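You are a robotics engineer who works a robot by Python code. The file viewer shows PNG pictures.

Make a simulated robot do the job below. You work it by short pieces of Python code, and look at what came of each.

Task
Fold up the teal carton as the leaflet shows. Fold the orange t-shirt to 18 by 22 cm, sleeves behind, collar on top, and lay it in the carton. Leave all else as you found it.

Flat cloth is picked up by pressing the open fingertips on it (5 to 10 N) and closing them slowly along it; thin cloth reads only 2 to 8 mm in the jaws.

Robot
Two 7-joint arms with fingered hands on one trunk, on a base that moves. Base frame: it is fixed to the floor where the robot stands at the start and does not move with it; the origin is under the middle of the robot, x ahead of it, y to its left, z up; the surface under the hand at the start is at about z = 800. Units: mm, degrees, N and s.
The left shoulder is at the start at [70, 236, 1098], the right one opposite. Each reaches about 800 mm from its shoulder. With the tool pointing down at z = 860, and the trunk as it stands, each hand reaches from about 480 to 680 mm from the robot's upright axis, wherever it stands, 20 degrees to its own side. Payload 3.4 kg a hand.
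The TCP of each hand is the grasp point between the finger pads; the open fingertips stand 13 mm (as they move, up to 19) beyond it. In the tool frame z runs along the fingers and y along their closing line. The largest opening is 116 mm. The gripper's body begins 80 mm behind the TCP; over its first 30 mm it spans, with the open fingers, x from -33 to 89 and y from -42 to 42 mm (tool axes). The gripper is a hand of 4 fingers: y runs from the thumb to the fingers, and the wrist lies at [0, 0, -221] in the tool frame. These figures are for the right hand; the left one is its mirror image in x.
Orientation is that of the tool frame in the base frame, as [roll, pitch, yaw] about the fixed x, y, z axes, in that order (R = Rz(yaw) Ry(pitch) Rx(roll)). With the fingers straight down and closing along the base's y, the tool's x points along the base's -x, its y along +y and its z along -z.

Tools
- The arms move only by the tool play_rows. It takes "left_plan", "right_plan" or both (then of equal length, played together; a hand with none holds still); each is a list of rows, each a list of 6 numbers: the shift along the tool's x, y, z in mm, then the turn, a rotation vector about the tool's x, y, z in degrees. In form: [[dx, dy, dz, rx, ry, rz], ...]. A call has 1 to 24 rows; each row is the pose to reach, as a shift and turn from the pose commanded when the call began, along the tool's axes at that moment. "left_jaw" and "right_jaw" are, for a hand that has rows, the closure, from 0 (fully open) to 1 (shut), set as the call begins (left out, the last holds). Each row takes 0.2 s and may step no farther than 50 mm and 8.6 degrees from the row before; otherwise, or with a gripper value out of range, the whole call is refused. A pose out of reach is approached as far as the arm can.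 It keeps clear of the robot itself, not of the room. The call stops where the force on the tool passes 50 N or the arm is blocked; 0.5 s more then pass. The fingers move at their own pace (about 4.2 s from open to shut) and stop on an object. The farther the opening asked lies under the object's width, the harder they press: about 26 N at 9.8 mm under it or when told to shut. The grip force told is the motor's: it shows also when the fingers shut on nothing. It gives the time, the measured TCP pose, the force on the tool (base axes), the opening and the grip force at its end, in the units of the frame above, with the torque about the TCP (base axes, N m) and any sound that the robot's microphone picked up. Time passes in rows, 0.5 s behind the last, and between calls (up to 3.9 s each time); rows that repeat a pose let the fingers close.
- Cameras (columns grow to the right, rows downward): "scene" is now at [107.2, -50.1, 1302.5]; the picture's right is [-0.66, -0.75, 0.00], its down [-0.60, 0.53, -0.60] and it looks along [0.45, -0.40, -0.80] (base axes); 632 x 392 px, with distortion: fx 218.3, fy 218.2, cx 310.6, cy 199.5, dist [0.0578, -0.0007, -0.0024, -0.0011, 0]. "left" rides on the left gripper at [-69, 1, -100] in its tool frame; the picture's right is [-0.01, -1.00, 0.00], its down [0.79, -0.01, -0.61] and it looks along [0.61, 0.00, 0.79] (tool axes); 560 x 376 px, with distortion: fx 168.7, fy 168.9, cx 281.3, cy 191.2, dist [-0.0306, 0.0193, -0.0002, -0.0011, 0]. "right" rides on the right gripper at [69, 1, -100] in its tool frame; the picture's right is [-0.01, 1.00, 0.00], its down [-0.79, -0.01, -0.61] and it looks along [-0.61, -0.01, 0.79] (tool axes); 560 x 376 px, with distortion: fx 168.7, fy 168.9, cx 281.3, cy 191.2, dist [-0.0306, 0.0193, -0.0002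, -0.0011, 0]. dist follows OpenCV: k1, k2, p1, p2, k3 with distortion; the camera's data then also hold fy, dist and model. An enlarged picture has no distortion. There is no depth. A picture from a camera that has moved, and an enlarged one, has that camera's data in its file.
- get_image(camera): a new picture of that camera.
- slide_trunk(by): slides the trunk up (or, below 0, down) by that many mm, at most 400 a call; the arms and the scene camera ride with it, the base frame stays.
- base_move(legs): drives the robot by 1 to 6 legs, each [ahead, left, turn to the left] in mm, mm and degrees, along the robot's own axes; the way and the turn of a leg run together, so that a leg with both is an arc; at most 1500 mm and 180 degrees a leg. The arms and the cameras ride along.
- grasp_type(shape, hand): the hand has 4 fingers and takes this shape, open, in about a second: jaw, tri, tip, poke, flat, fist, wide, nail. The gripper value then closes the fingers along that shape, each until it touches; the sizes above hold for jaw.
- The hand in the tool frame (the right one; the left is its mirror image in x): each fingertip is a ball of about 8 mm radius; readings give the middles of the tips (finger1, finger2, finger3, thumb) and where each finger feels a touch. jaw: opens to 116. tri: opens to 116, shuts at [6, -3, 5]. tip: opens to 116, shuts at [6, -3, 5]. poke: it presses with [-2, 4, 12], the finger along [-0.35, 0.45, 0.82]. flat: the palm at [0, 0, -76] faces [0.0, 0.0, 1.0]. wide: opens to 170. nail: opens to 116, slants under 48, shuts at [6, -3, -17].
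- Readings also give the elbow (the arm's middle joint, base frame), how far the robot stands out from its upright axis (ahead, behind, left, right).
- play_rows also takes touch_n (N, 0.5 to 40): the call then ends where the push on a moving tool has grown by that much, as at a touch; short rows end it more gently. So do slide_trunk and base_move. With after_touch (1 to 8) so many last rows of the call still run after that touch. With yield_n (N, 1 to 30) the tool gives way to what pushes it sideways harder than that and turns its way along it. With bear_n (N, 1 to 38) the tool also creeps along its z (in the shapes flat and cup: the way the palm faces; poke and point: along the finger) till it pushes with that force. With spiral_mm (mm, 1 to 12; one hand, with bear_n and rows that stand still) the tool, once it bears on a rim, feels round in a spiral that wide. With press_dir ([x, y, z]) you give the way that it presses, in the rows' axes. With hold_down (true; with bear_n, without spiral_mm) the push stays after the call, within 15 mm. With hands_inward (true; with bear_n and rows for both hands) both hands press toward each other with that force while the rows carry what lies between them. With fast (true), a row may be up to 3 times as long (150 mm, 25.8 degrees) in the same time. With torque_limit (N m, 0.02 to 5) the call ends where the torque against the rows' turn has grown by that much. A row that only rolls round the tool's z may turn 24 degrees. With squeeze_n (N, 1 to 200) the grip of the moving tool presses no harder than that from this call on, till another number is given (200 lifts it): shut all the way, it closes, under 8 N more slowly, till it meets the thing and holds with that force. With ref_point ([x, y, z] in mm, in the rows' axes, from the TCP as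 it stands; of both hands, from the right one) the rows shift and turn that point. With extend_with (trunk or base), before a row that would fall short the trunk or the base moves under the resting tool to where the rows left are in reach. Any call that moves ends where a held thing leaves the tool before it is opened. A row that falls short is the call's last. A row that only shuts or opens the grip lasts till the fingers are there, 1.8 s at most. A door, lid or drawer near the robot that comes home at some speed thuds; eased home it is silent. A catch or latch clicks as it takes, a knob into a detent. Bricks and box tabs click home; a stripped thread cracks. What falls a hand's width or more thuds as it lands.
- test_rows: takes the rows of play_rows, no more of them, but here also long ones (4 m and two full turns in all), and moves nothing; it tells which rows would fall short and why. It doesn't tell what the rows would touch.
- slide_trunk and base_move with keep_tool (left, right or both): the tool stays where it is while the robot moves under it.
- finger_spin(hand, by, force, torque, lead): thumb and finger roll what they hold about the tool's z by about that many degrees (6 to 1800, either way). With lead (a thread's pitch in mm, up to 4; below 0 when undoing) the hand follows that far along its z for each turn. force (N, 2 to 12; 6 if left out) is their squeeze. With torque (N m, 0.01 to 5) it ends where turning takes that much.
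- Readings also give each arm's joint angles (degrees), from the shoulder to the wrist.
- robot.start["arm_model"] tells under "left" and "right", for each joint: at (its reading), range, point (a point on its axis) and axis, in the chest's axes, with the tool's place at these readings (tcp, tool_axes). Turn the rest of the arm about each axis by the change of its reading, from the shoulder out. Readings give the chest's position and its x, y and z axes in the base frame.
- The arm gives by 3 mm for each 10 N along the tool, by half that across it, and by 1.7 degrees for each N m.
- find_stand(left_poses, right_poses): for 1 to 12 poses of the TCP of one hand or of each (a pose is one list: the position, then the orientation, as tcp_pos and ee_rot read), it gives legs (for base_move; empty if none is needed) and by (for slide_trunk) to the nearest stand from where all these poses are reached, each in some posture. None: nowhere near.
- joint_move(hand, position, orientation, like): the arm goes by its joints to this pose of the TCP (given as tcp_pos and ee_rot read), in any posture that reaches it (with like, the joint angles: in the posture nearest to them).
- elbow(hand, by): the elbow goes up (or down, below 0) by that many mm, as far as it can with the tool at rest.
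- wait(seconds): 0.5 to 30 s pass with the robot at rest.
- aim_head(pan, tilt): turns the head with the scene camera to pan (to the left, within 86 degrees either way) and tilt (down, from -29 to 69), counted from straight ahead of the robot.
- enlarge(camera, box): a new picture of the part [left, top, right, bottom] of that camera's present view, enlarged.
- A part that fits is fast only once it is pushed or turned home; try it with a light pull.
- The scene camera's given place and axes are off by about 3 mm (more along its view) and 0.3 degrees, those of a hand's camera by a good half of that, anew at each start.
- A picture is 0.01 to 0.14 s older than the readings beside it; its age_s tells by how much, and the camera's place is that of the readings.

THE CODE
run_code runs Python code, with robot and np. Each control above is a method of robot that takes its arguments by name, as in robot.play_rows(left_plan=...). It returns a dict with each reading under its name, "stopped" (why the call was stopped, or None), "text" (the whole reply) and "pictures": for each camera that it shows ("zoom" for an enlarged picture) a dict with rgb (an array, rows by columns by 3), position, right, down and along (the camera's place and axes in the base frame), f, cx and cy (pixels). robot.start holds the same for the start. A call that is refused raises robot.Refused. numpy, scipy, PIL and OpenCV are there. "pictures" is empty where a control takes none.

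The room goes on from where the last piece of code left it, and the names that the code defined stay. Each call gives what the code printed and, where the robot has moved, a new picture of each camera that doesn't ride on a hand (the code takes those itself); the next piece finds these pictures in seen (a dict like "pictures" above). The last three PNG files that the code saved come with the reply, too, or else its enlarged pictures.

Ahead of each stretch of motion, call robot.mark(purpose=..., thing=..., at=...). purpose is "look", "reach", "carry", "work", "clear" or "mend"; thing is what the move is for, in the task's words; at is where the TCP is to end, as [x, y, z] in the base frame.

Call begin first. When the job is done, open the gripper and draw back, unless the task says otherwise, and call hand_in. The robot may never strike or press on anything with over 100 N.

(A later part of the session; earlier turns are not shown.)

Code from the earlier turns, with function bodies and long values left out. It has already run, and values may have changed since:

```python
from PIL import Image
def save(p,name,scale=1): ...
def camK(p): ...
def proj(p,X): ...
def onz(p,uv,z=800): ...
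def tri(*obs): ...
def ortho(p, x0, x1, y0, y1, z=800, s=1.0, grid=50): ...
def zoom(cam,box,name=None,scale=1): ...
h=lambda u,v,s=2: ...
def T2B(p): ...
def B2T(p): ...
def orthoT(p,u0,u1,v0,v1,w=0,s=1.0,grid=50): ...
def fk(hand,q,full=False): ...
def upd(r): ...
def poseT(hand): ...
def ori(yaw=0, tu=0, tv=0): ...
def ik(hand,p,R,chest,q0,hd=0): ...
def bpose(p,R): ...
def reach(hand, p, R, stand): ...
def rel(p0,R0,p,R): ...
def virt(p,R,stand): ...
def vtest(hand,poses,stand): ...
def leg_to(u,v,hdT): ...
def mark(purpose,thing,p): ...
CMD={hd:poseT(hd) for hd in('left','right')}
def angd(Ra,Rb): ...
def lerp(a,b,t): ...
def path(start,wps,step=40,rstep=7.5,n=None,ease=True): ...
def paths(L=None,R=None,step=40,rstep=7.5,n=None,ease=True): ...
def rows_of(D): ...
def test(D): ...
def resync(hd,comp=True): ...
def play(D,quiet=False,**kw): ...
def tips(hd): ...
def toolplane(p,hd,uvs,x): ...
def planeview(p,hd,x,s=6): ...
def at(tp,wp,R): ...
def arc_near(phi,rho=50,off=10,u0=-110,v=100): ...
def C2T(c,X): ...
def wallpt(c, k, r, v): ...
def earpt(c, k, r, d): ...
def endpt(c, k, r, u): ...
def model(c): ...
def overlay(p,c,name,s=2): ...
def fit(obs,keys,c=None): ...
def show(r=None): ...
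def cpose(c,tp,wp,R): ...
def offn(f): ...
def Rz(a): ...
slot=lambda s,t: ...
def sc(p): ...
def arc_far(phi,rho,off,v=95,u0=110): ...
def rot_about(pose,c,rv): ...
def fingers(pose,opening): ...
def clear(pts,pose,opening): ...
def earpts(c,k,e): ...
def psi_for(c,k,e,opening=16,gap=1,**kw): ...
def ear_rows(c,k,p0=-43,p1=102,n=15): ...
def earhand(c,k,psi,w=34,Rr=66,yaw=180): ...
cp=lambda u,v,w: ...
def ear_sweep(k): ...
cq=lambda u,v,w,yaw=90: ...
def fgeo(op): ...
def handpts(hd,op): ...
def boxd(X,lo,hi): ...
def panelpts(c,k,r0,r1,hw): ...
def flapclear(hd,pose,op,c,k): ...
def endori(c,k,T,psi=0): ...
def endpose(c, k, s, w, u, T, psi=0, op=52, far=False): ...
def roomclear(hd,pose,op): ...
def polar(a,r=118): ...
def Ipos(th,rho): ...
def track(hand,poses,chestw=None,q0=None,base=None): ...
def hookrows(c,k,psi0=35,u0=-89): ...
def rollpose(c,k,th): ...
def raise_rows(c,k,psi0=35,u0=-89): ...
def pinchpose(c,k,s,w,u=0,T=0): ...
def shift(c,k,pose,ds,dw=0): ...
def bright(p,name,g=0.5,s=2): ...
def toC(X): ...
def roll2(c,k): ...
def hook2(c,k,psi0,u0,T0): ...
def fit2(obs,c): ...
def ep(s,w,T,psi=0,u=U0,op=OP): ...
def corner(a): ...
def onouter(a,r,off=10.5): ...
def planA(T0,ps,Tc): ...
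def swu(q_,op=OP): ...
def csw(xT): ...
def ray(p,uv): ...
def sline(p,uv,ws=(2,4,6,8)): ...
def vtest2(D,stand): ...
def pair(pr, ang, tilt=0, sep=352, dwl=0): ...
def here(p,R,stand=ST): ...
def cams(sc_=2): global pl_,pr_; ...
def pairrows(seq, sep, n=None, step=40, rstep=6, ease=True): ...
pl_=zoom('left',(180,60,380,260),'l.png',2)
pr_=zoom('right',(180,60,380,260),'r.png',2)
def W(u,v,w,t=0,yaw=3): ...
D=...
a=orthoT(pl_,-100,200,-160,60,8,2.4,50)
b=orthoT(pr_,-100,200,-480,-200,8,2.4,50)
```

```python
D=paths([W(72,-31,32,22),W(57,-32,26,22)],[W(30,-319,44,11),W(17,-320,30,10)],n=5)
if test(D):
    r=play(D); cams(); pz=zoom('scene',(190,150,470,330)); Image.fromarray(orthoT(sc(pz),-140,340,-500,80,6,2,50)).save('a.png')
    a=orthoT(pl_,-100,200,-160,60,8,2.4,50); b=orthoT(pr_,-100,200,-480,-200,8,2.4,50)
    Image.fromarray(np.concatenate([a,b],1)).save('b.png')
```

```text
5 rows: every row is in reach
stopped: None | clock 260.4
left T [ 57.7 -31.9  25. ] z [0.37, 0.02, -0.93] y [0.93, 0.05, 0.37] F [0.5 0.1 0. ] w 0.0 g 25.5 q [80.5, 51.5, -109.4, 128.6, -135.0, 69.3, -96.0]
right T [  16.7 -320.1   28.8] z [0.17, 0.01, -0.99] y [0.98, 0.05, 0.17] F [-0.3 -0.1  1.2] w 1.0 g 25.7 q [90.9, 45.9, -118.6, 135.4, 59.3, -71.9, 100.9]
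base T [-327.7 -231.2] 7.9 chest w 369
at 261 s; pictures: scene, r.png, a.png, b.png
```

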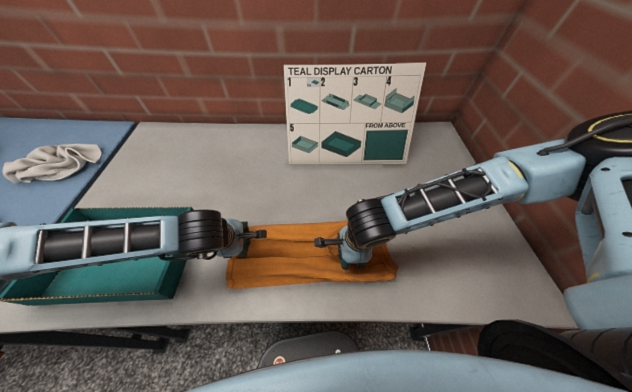

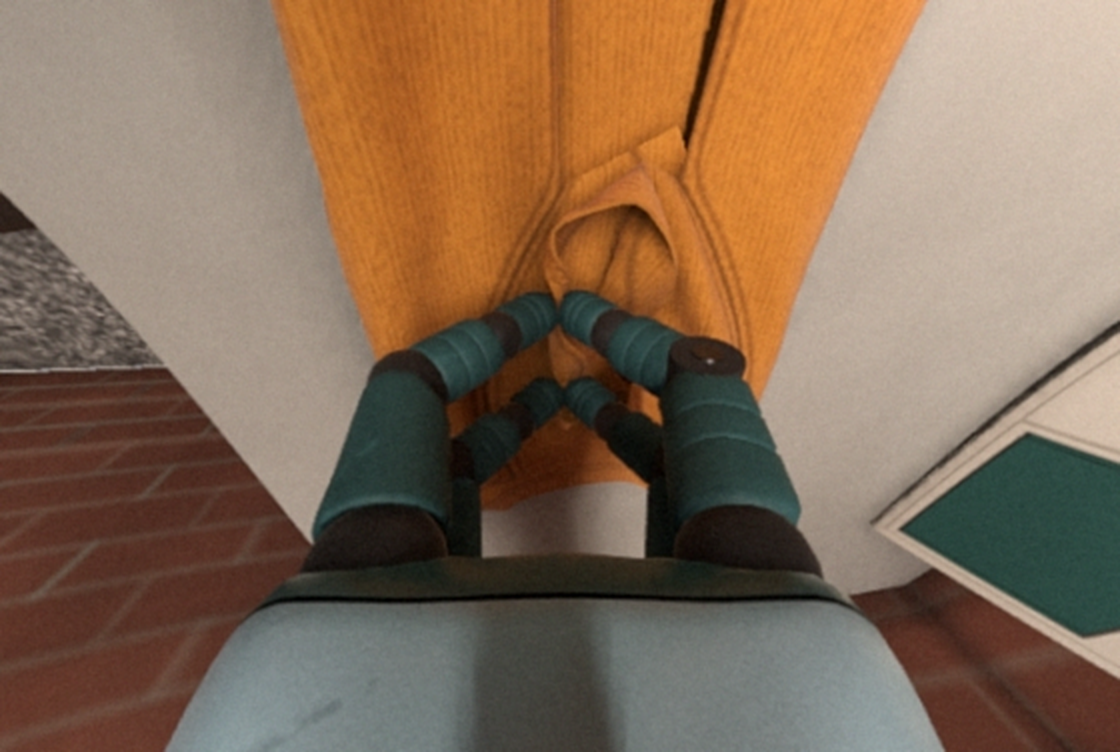

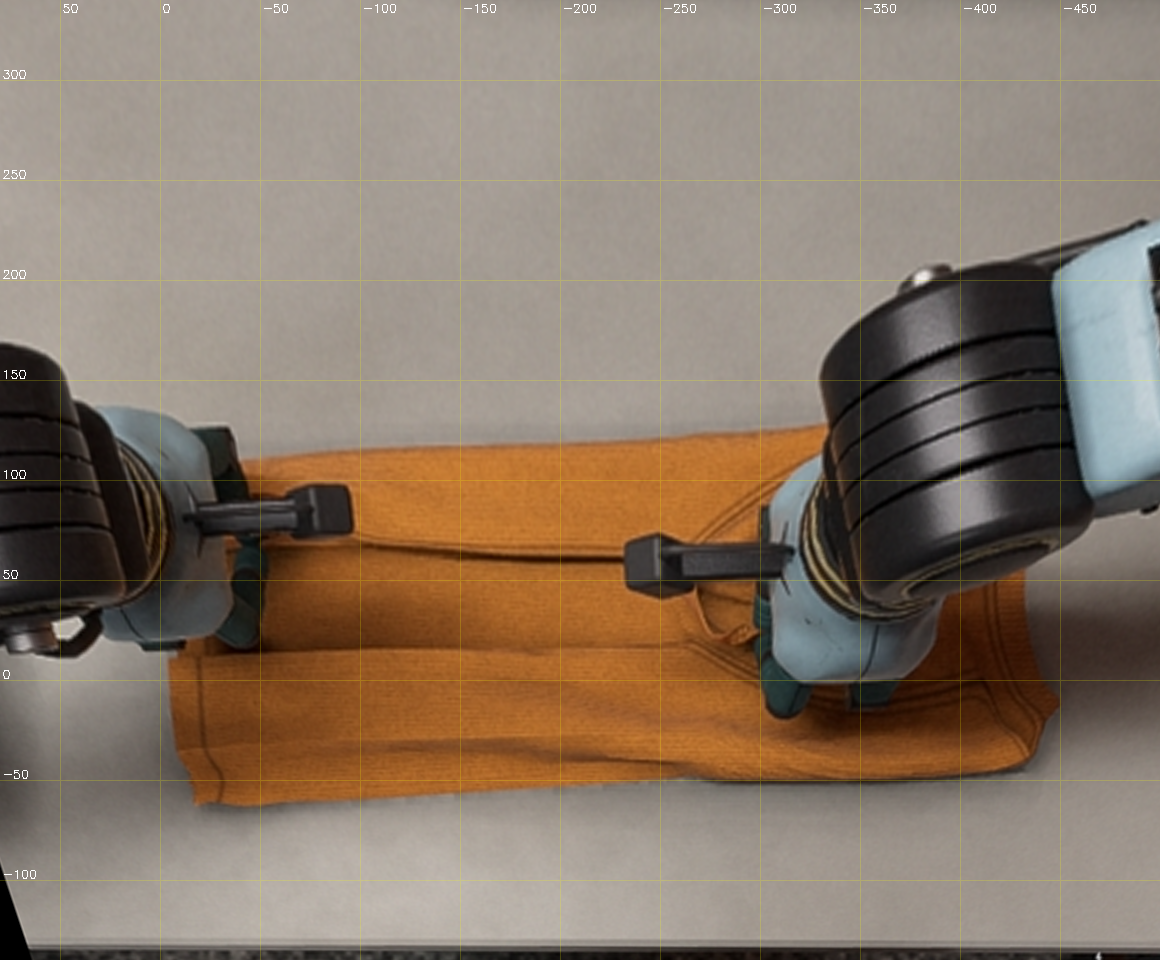

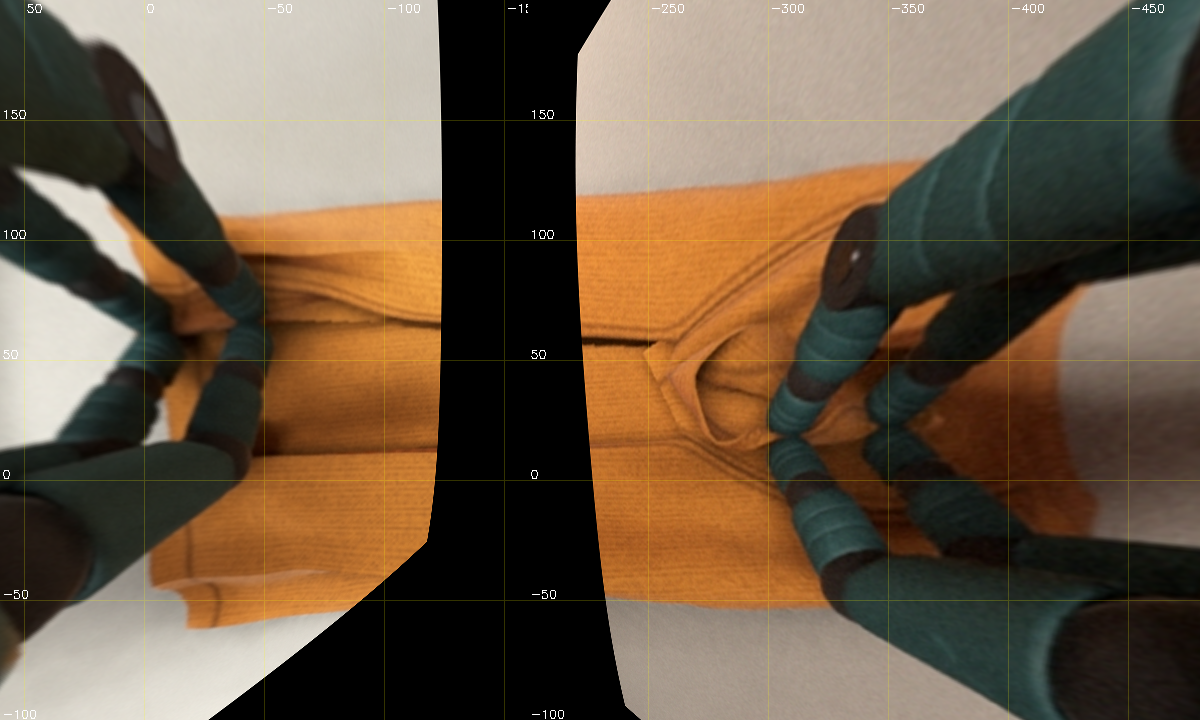

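```python
L=[W(57,-32,26,22),W(56,-32,27,22),W(55,-32,29,22),W(52,-32,38,21),W(50,-32,58,17,6)]
Rr=[W(17,-320,30,10),W(16,-320,30,10),W(15,-320,32,10),W(13,-320,42,9),W(10,-316,64,7,6)]
Lw=[W(62,-30,85,10,25),W(107,-32,80,0,94)]; Rw=[W(-5,-270,92,3,22),W(-45,-130,95,0,70),W(-58,-45,80,0,94)]
n=14
D={'left':L+path(L[-1],Lw,n=n),'right':Rr+path(Rr[-1],Rw,n=n)}
def maxstep(D):
    return {k:(round(max(np.linalg.norm(a[0]-b[0]) for a,b in zip([CMD[k]]+v[:-1],v)),1),round(max(angd(a[1],b[1]) for a,b in zip([CMD[k]]+v[:-1],v)),1)) for k,v in D.items()}
print(maxstep(D))
# the end of the hem fold, from this stand
def WV(u,v,w,tv=0,yaw=90,tu=0): return (np.array([u,v,w],float),ori(yaw,tu,tv))
for tv in (-15,-20,-25):
    print(tv,test({'left':[D['left'][-1],WV(107,-35,15,0,94),WV(115,-220,190,-10),WV(125,-390,32,tv,88)],'right':[D['right'][-1],WV(-58,-45,15,0,94),WV(-50,-225,190,0),WV(-40,-390,32,10,88)]}))
```

```text
{'left': (np.float64(20.1), np.float64(7.2)), 'right': (np.float64(23.0), np.float64(7.1))}
4 rows: right hand would fall short: row 4 (row 4: joint 4 at its end (1 is at the shoulder); short by 135.0 mm and 6.0 degrees; the last pose is in reach with the trunk moved by 50.0 mm; with extend_with the robot looks for a place from which the rows are in reach)
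-15 False
4 rows: right hand would fall short: row 4 (row 4: joint 4 at its end (1 is at the shoulder); short by 135.0 mm and 6.0 degrees; the last pose is in reach with the trunk moved by 50.0 mm; with extend_with the robot looks for a place from which the rows are in reach)
-20 False
4 rows: right hand would fall short: row 4 (row 4: joint 4 at its end (1 is at the shoulder); short by 135.0 mm and 6.0 degrees; the last pose is in reach with the trunk moved by 50.0 mm; with extend_with the robot looks for a place from which the rows are in reach)
-25 False
at 261 s; pictures: scene
```

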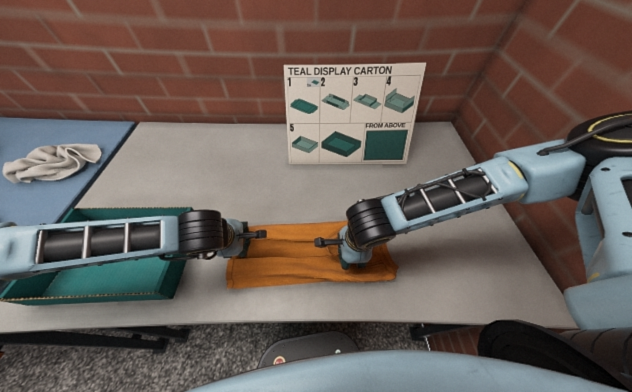

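```python
LS=[WV(107,-32,80,0,94),WV(107,-35,15,0,94),WV(110,-120,120,5,92),WV(115,-220,190,8),WV(120,-310,120,10),WV(125,-390,32,10,88),WV(120,-330,110,0,130),WV(105,-245,25,0,180),WV(60,-245,220,0,180)]
RS=[WV(-58,-45,80,0,94),WV(-58,-45,15,0,94),WV(-55,-125,120,5,92),WV(-50,-225,190,8),WV(-45,-310,120,10),WV(-40,-390,32,10,88),WV(20,-440,110,0,130),WV(110,-400,25,0,180),WV(60,-400,220,0,180)]
for st in [(-330,-190,-20,0),(-330,-215,-20,0),(-328,-231,-15,0),(-328,-231,-22,0),(-340,-225,-12,0)]:
    print(st,vtest2({'left':LS,'right':RS},st))
st=(-328,-231,-18,0)
for hd,P in(('left',LS),('right',RS)):
    for s,(q,e,el) in zip(P,track(hd,P,base=st[:3])): print(hd,s[0],q.round().astype(int).tolist(),round(e,1),el.round())
```

```text
(-330, -190, -20, 0) left hand would fall short: row 8, 9 (row 8: joint 7 at its end (1 is at the shoulder); short by 34.0 mm and 87.0 degrees; another posture of the arm reaches the last pose; with extend_with the robot looks for a place from which the rows are in reach) | right hand would fall short: row 1, 2, 3, 8, 9 (row 1: the arm would meet the robot's body; short by 43.0 mm and 14.0 degrees; another posture of the arm reaches the last pose; with extend_with the robot looks for a place from which the rows are in reach)
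(-330, -215, -20, 0) left hand would fall short: row 8, 9 (row 8: joint 7 at its end (1 is at the shoulder); short by 33.0 mm and 86.0 degrees; another posture of the arm reaches the last pose; with extend_with the robot looks for a place from which the rows are in reach) | right hand would fall short: row 1, 2, 3, 8, 9 (row 1: the arm would meet the robot's body; short by 68.0 mm and 20.0 degrees; another posture of the arm reaches the last pose; with extend_with the robot looks for a place from which the rows are in reach)
(-328, -231, -15, 0) left hand would fall short: row 8, 9 (row 8: joint 7 at its end (1 is at the shoulder); short by 34.0 mm and 89.0 degrees; another posture of the arm reaches the last pose; with extend_with the robot looks for a place from which the rows are in reach) | right hand would fall short: row 1, 2, 3, 8, 9 (row 1: joint 2 at its end (1 is at the shoulder); short by 61.0 mm and 17.0 degrees; another posture of the arm reaches the last pose; with extend_with the robot looks for a place from which the rows are in reach)
(-328, -231, -22, 0) left hand would fall short: row 8, 9 (row 8: joint 3, 7 at its end (1 is at the shoulder); short by 32.0 mm and 85.0 degrees; another posture of the arm reaches the last pose; with extend_with the robot looks for a place from which the rows are in reach) | right hand would fall short: row 1, 2, 3, 4, 5, 8, 9 (row 1: the arm would meet the robot's body; short by 93.0 mm and 25.0 degrees; another posture of the arm reaches the last pose; with extend_with the robot looks for a place from which the rows are in reach)
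(-340, -225, -12, 0) left hand would fall short: row 8, 9 (row 8: joint 7 at its end (1 is at the shoulder); short by 36.0 mm and 94.0 degrees; another posture of the arm reaches the last pose; with extend_with the robot looks for a place from which the rows are in reach) | right hand would fall short: row 1, 2, 3, 8, 9 (row 1: the arm would meet the robot's body; short by 40.0 mm and 12.0 degrees; another posture of the arm reaches the last pose; with extend_with the robot looks for a place from which the rows are in reach)
left [107. -32.  80.] [88, 86, -101, 128, -99, 80, -25] 0.0 [-60. 216. 361.]
left [107. -35.  15.] [81, 81, -107, 124, -106, 70, -22] 0.0 [-43. 205. 349.]
left [ 110. -120.  120.] [93, 64, -99, 124, -93, 89, -10] 0.0 [ 21. 151. 371.]
left [ 115. -220.  190.] [99, 40, -93, 110, -83, 98, -3] 0.0 [ 72.  51. 403.]
left [ 120. -310.  120.] [92, 20, -98, 91, -88, 93, -1] 0.0 [ 85. -48. 374.]
left [ 125. -390.   32.] [82, -1, -102, 62, -93, 86, -9] 0.0 [  57. -141.  325.]
left [ 120. -330.  110.] [89, 24, -95, 94, -92, 85, 39] 0.0 [ 86. -28. 361.]
left [ 105. -245.   25.] [79, 40, -99, 108, -104, 77, 89] 0.0 [ 71.  49. 320.]
left [  60. -245.  220.] [98, 42, -84, 120, -79, 97, 97] 0.0 [ 71.  57. 401.]
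right [-58. -45.  80.] [63, -21, -90, 89, 64, -88, -4] 52.9 [ -89. -425.  258.]
right [-58. -45.  15.] [45, -21, -90, 84, 45, -90, -12] 47.5 [-132. -411.  195.]
right [ -55. -125.  120.] [53, -21, -77, 94, 54, -110, -8] 0.0 [-107. -422.  226.]
right [ -50. -225.  190.] [64, -2, -67, 114, 74, -113, -2] 0.0 [ -86. -519.  260.]
right [ -45. -310.  120.] [55, 21, -68, 125, 69, -104, -14] 0.0 [-145. -613.  225.]
right [ -40. -390.   32.] [46, 39, -71, 124, 62, -91, -29] 0.0 [-218. -674.  217.]
right [  20. -440.  110.] [63, 35, -69, 115, 72, -103, -74] 0.0 [-169. -672.  271.]
right [ 110. -400.   25.] [66, 17, -81, 84, 67, -89, -133] 0.0 [-116. -604.  263.]
right [  60. -400.  220.] [81, 22, -68, 102, 85, -110, -121] 0.0 [-110. -631.  339.]
at 261 s; pictures: scene
```

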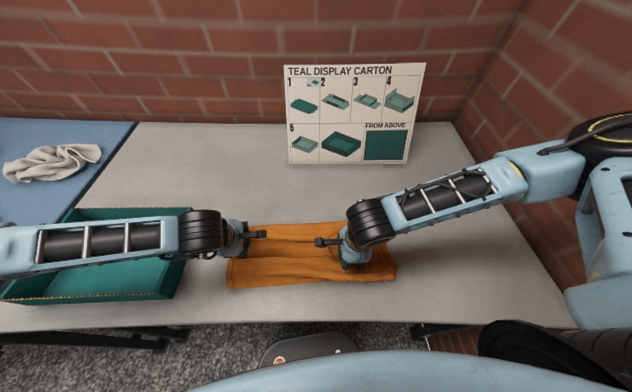

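```python
for yw in (100,108,115):
    LS=[WV(-58,-45,80,0,yw),WV(-58,-45,15,0,yw),WV(-55,-125,120,5,yw),WV(-50,-225,190,8,yw),WV(-45,-310,120,10,yw),WV(-40,-390,32,10,yw)]
    RS=[WV(107,-32,80,0,yw),WV(107,-32,15,0,yw),WV(110,-115,120,5,yw),WV(115,-218,190,8,yw),WV(120,-308,120,10,yw),WV(125,-390,32,10,yw)]
    print(yw,test({'left':LS,'right':RS}))
for hd,P in(('left',LS),('right',RS)):
    for s,(q,e,el) in zip(P,track(hd,P)): print(hd,s[0],q.round().astype(int).tolist(),round(e,1),el.round())
def handgap(pl,pr,opl=36,opr=36):
    A_=handpts('left',opl);B_=handpts('right',opr)
    XA=pl[0]+A_[:,:3]@pl[1].T;XB=pr[0]+B_[:,:3]@pr[1].T
    d=np.linalg.norm(XA[:,None]-XB[None],axis=2)-A_[:,3][:,None]-B_[:,3][None]
    i,j=np.unravel_index(d.argmin(),d.shape); return round(float(d[i,j])),A_[i,:3].round().tolist(),B_[j,:3].round().tolist()
for yw in (100,108,115,122): print(yw,handgap(WV(-58,-45,15,0,yw),WV(107,-32,15,0,yw)),handgap(WV(-40,-390,32,10,yw),WV(125,-390,32,10,yw)))
```

```text
6 rows: left hand would fall short: row 6 (row 6: the arm would meet the robot's body; short by 58.0 mm and 0.0 degrees; no clear posture reaches the last pose from here; it does with the base 71.0 mm ahead and -71.0 to the left; it does with the tool turned by [-26.0, -15.0, -4.0] degrees about the base axes; with extend_with the robot looks for a place from which the rows are in reach)
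100 False
6 rows: left hand would fall short: row 6 (row 6: the arm would meet the robot's body; short by 58.0 mm and 0.0 degrees; no clear posture reaches the last pose from here; it does with the base 71.0 mm ahead and -71.0 to the left; with extend_with the robot looks for a place from which the rows are in reach)
108 False
6 rows: left hand would fall short: row 6 (row 6: the arm would meet the robot's body; short by 57.0 mm and 0.0 degrees; no clear posture reaches the last pose from here; it does with the base 71.0 mm ahead and -71.0 to the left; with extend_with the robot looks for a place from which the rows are in reach)
115 False
left [-58. -45.  80.] [79, 56, -96, 141, -105, 85, 13] 0.0 [-148.  245.  333.]
left [-58. -45.  15.] [72, 54, -103, 135, -117, 79, 13] 0.0 [-147.  238.  306.]
left [ -55. -125.  120.] [84, 31, -91, 133, -96, 96, 29] 0.0 [-61. 160. 341.]
left [ -50. -225.  190.] [91, 5, -84, 114, -85, 103, 37] 0.0 [-19.  46. 378.]
left [ -45. -310.  120.] [86, -14, -93, 93, -92, 98, 34] 0.0 [-24. -45. 351.]
left [ -40. -390.   32.] [59, -21, -90, 78, -121, 99, 25] 28.8 [-67. -82. 241.]
right [107. -32.  80.] [84, -16, -96, 52, 87, -83, -38] 0.0 [  10. -319.  338.]
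right [107. -32.  15.] [76, -19, -100, 45, 85, -77, -41] 0.0 [  -4. -307.  306.]
right [ 110. -115.  120.] [87, 9, -92, 84, 88, -83, -32] 0.0 [  46. -432.  355.]
right [ 115. -218.  190.] [92, 32, -85, 104, 95, -87, -35] 0.0 [  34. -541.  380.]
right [ 120. -308.  120.] [85, 51, -90, 114, 89, -79, -45] 0.0 [ -10. -622.  351.]
right [ 125. -390.   32.] [76, 63, -96, 112, 83, -67, -58] 0.0 [ -52. -663.  331.]
100 (-22, [-75.0, 0.0, -105.0], [75.0, 0.0, -105.0]) (-13, [-75.0, 0.0, -105.0], [75.0, 0.0, -105.0])
108 (-4, [-75.0, 0.0, -105.0], [75.0, 0.0, -105.0]) (7, [-75.0, 0.0, -105.0], [75.0, 0.0, -105.0])
115 (14, [-75.0, 0.0, -105.0], [75.0, 0.0, -105.0]) (26, [-75.0, 0.0, -105.0], [75.0, 0.0, -105.0])
122 (32, [-75.0, 0.0, -105.0], [75.0, 0.0, -105.0]) (36, [-27.0, -36.0, -100.0], [75.0, 0.0, -105.0])
at 261 s; pictures: scene
```

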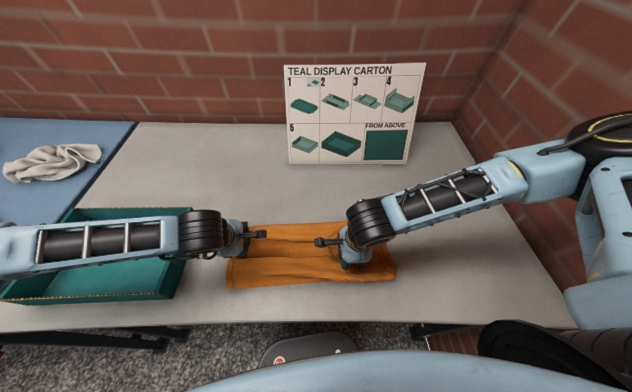

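```python
YW=118
for tv in (0,-5,-10): print(tv,test({'left':[WV(-58,-45,15,0,YW),WV(-50,-225,190,0,YW),WV(-42,-390,30,tv,YW)],'right':[WV(107,-32,15,0,YW),WV(115,-218,190,0,YW),WV(125,-375,30,tv,YW)]}))
Lw=[W(35,-36,84,11,24),W(-55,-50,80,0,YW)]; Rw=[W(25,-280,90,4,22),W(85,-130,98,0,80),W(108,-25,80,0,YW)]
n=18
D={'left':L+path(L[-1],Lw,n=n),'right':Rr+path(Rr[-1],Rw,n=n)}
print(maxstep(D),[handgap(a,b)[0] for a,b in zip(D['left'],D['right'])])
```

```text
3 rows: every row is in reach
0 True
3 rows: every row is in reach
-5 True
3 rows: every row is in reach
-10 True
{'left': (np.float64(20.1), np.float64(7.1)), 'right': (np.float64(22.6), np.float64(7.0))} [96, 96, 96, 96, 95, 85, 77, 70, 63, 57, 52, 43, 31, 20, 11, 4, 0, -2, -1, 4, 5, 6, 11]
at 261 s; pictures: scene
```

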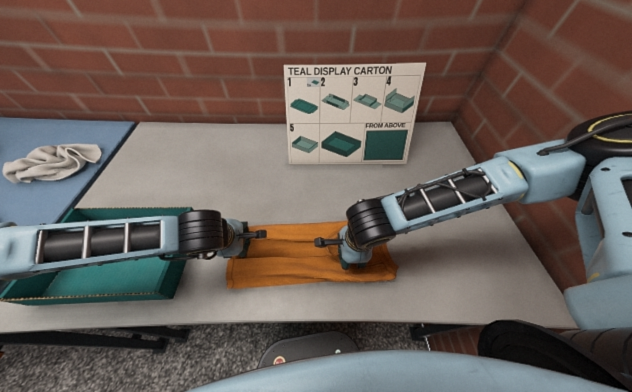

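```python
YW=122
Lp=path(L[-1],[W(30,-33,84,11,24),W(-50,-38,86,0,YW-4)],n=15,ease=False)+path(W(-50,-38,86,0,YW-4),[W(-56,-50,80,0,YW)],n=4,ease=False)
Rp=path(Rr[-1],[W(35,-285,90,4,22),W(120,-190,98,0,78),W(135,-95,92,0,112),W(112,-30,80,0,YW)],n=19)
D={'left':L+Lp,'right':Rr+Rp}
g_=[handgap(a,b)[0] for a,b in zip(D['left'],D['right'])]
print(maxstep(D),g_)
if min(g_)>=20 and test(D):
    mark('reach','hem of the orange t-shirt',(110,-30,15))
    r=play(D,left_jaw=1-36/116,right_jaw=1-36/116); cams(); pz=zoom('scene',(190,150,470,330)); Image.fromarray(orthoT(sc(pz),-140,340,-500,80,6,2,50)).save('a.png')
```

```text
{'left': (np.float64(20.1), np.float64(7.6)), 'right': (np.float64(29.7), np.float64(7.1))} [96, 96, 96, 96, 95, 86, 79, 74, 72, 71, 71, 72, 74, 74, 75, 79, 77, 75, 75, 75, 72, 63, 46, 28]
24 rows: every row is in reach
stopped: None | clock 268.2
left T [-56.1 -50.3  78.4] z [-0.0, -0.0, -1.0] y [-0.53, 0.85, -0.0] F [ 0.5  0.7 -0.3] w 36.4 g 0.0 q [76.5, 54.4, -94.3, 139.8, -106.7, 86.2, 20.5]
right T [112.  -30.6  78.6] z [-0.0, 0.0, -1.0] y [-0.53, 0.85, 0.0] F [-0.3 -0.9 -0.1] w 36.9 g 0.0 q [86.2, -17.5, -100.9, 49.8, 93.6, -80.1, -46.9]
base T [-327.8 -231.1] 7.9 chest w 373
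at 268 s; pictures: scene, l.png, r.png, a.png
```

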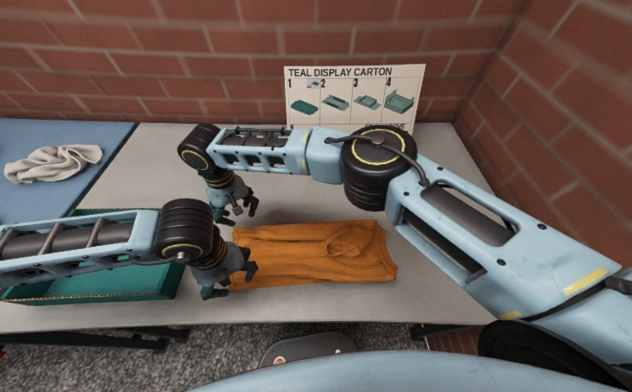

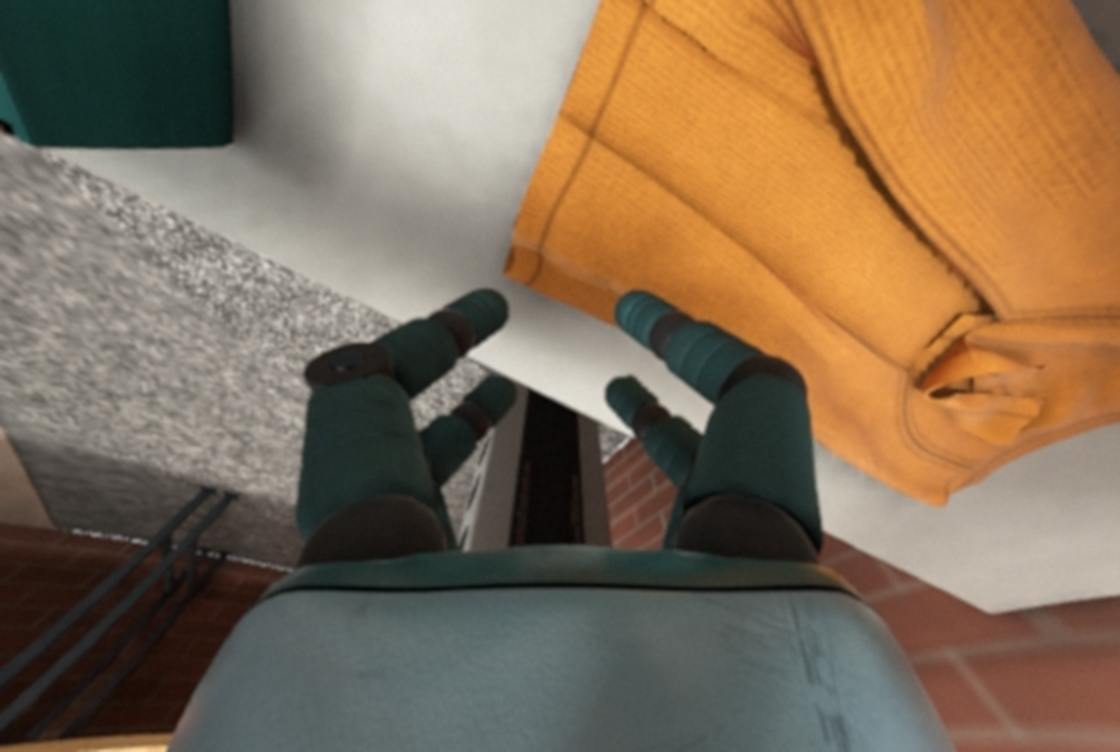

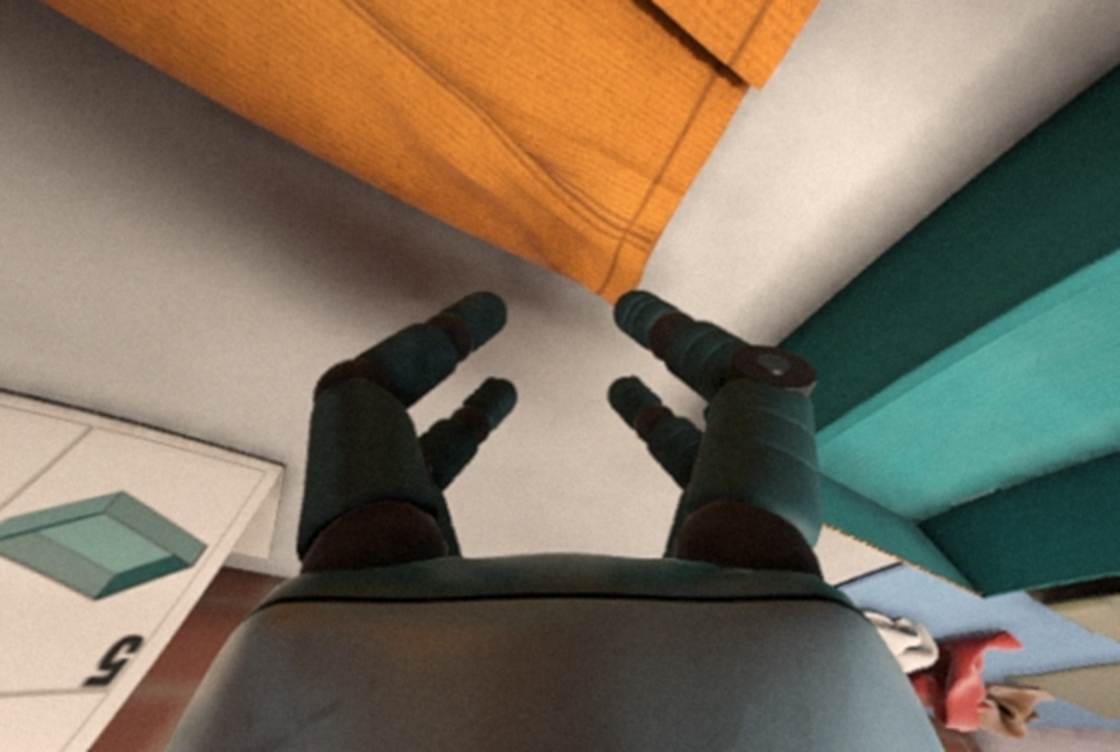

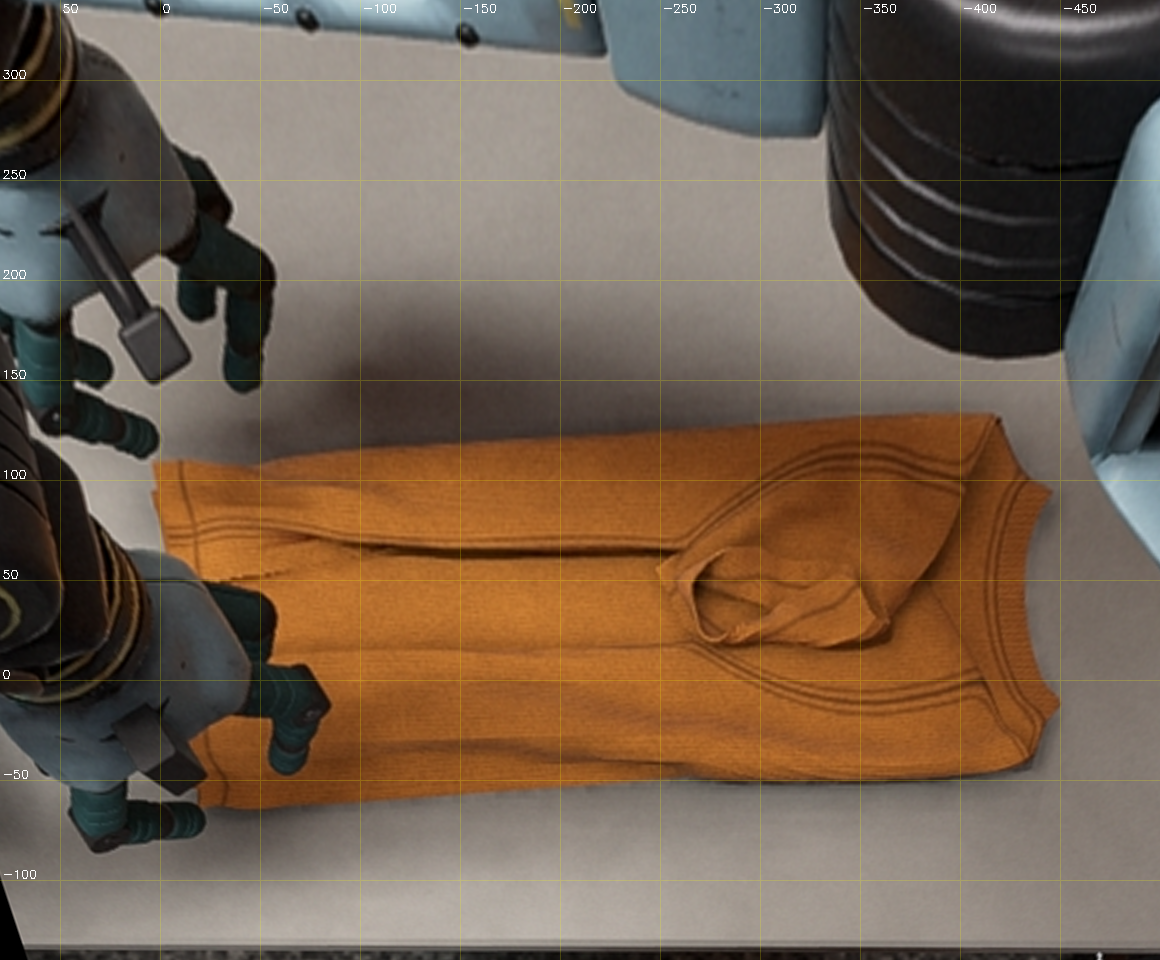

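```python
p1=zoom('scene',(305,215,405,290),'b.png',2)
p2=zoom('left',(430,120,560,260),'c.png',2)
a=orthoT(pl_,-100,160,-160,40,6,2.8,25); b=orthoT(pr_,-100,160,-160,40,6,2.8,25)
Image.fromarray(np.concatenate([a,b],1)).save('a.png')
```

```text
at 268 s; pictures: b.png, c.png, a.png
```

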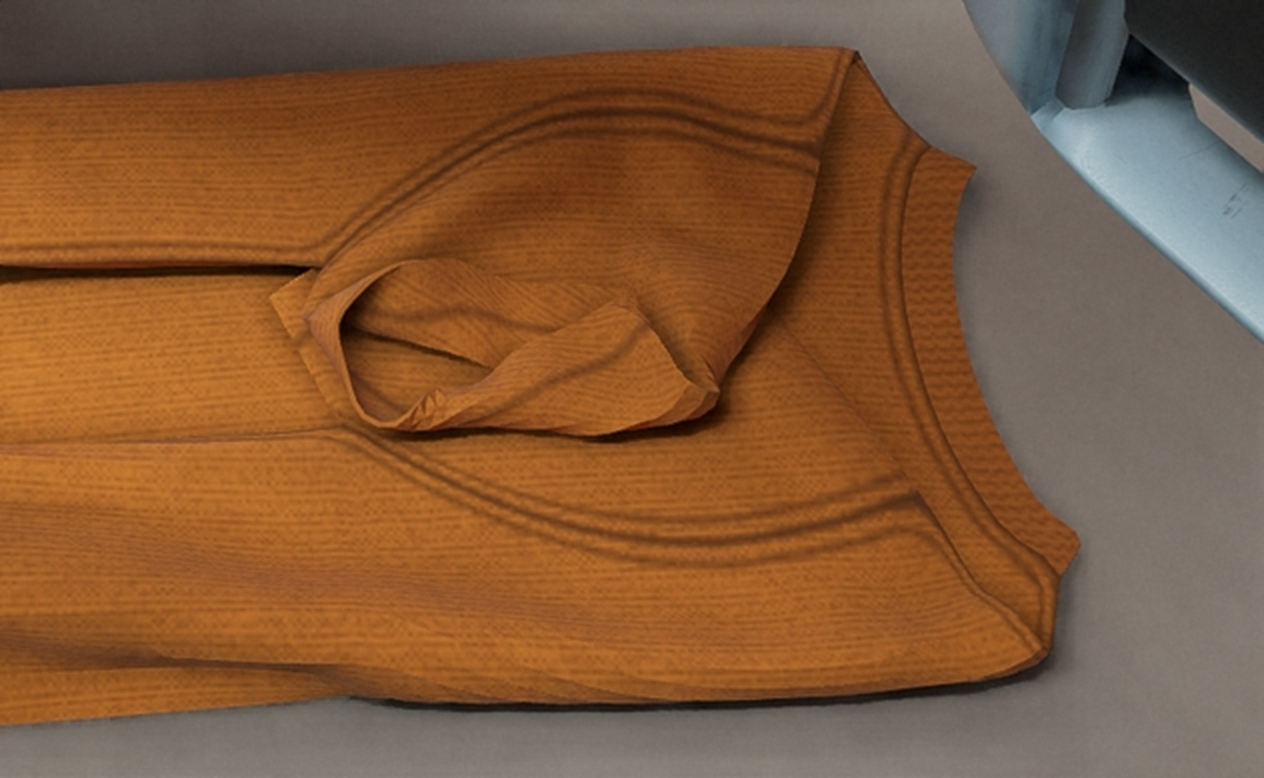

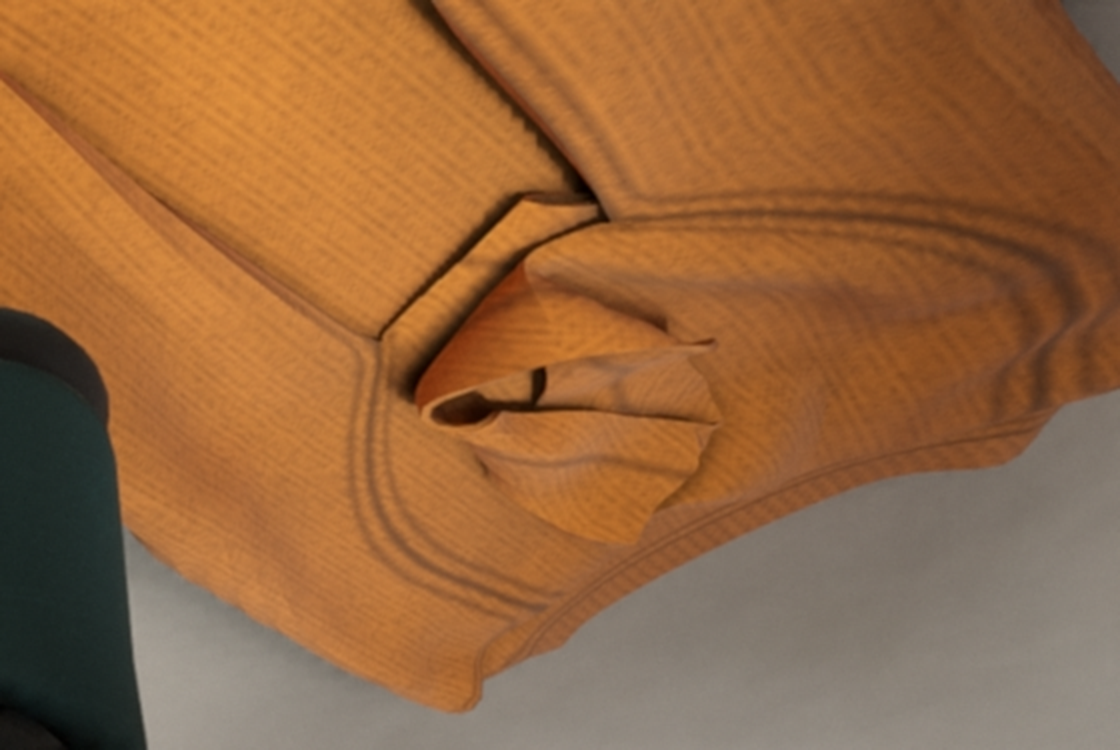

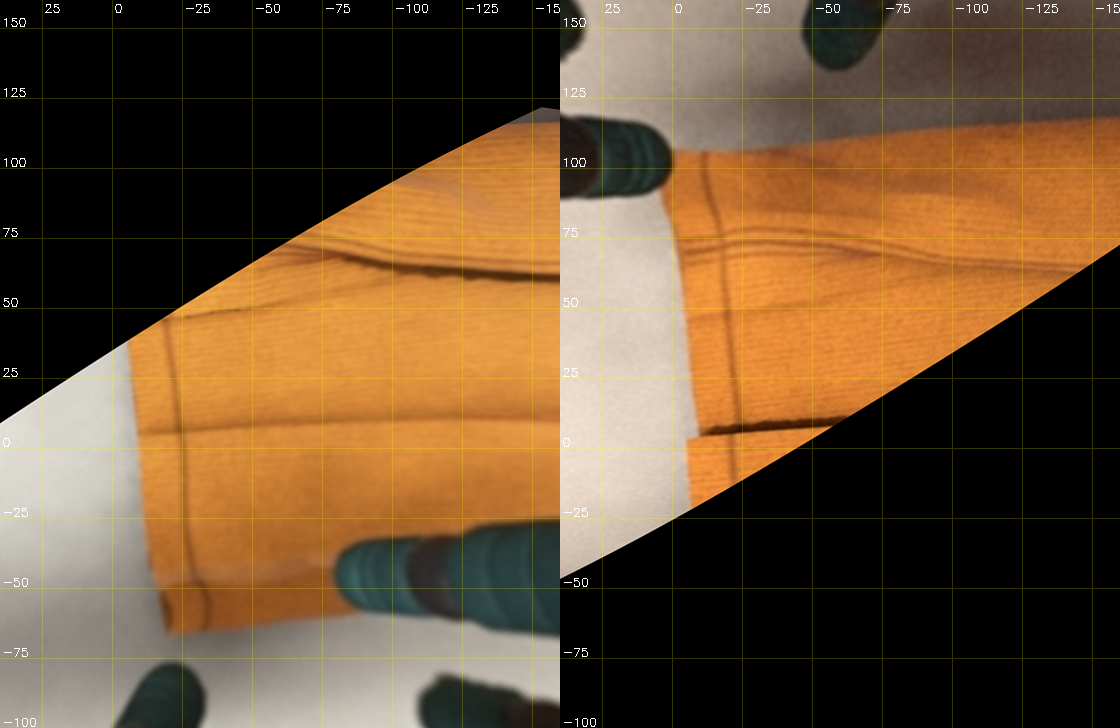

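```python
YW=126
def PP(hd,u,v,w,tv=0,yaw=None):
    # pose whose inner finger pair (camera side) has its middle at (u,v,w)
    R=ori(YW if yaw is None else yaw,0,tv); return at((-19 if hd=='left' else 19,0,0),(u,v,w),R)
gl=PP('left',-45,-40,26); gr=PP('right',87,-25,23)
print(gl[0],gr[0],handgap(gl,gr))
D=paths([(gl[0]+[0,0,18],gl[1]),gl],[(gr[0]+[0,0,18],gr[1]),gr],step=18)
print([handgap(a,b)[0] for a,b in zip(D['left'],D['right'])])
ok=test({'left':[gl,PP('left',-45,-40,14),PP('left',-36,-212,172),PP('left',-26,-388,34,-5)],'right':[gr,PP('right',87,-25,14),PP('right',97,-205,172),PP('right',108,-386,34,0)]})
if ok and handgap(gl,gr)[0]>=18 and test(D):
    r=play(D,quiet=True,left_jaw=1-28/116,right_jaw=1-28/116)
    r=play({k:[CMD[k]]*4 for k in D},bear_n=7)
    cams(); pz=zoom('scene',(170,170,330,310),'z.png',2)
```

```text
[-60.4 -51.2  26. ] [102.4 -13.8  23. ] (22, [-75.0, 0.0, -105.0], [75.0, 0.0, -105.0])
[26, 24, 22, 22]
4 rows: right hand would fall short: row 1, 2 (row 1: the arm would meet the robot's body; short by 11.0 mm and 1.0 degrees; another posture of the arm reaches the last pose; with extend_with the robot looks for a place from which the rows are in reach)
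at 268 s; pictures: scene
```

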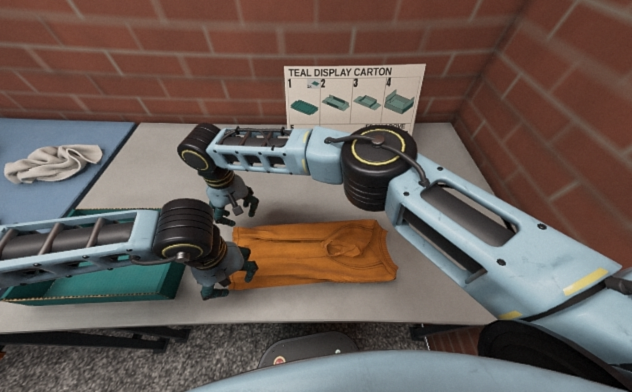

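```python
YW=124
gl=PP('left',-45,-40,26); gr=PP('right',87,-29,23,3)
print(gl[0],gr[0],handgap(gl,gr))
D=paths([(gl[0]+[0,0,18],gl[1]),gl],[(gr[0]+[0,0,18],gr[1]),gr],step=18)
print([handgap(a,b)[0] for a,b in zip(D['left'],D['right'])])
ok=test({'left':[gl,PP('left',-45,-40,14),PP('left',-36,-212,172),PP('left',-26,-388,34,-5)],'right':[gr,PP('right',87,-29,13,3),PP('right',97,-205,172),PP('right',108,-382,34,0)]})
if ok and handgap(gl,gr)[0]>=18 and test(D):
    r=play(D,quiet=True,left_jaw=1-28/116,right_jaw=1-28/116)
    r=play({k:[CMD[k]]*4 for k in D},bear_n=7)
    cams(); pz=zoom('scene',(170,170,330,310),'z.png',2)
```

```text
[-60.8 -50.6  26. ] [102.8 -18.4  23.6] (25, [-75.0, 0.0, -105.0], [75.0, 0.0, -105.0])
[27, 26, 25, 25]
4 rows: every row is in reach
4 rows: every row is in reach
stopped: None | clock 271.1
left T [-61.1 -51.6  18. ] z [0.0, -0.0, -1.0] y [-0.56, 0.83, -0.0] F [0.3 0.3 2.1] w 28.1 g 0.1 q [69.1, 52.8, -100.3, 135.5, -118.6, 80.7, 22.4]
right T [102.7 -19.   16.4] z [-0.0, 0.05, -1.0] y [-0.56, 0.83, 0.05] F [-0.6 -1.1  6.7] w 28.1 g 0.0 q [77.9, -19.7, -103.3, 45.1, 89.2, -72.7, -50.1]
base T [-327.7 -231.2] 7.9 chest w 373
at 271 s; pictures: scene, l.png, r.png, z.png
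```

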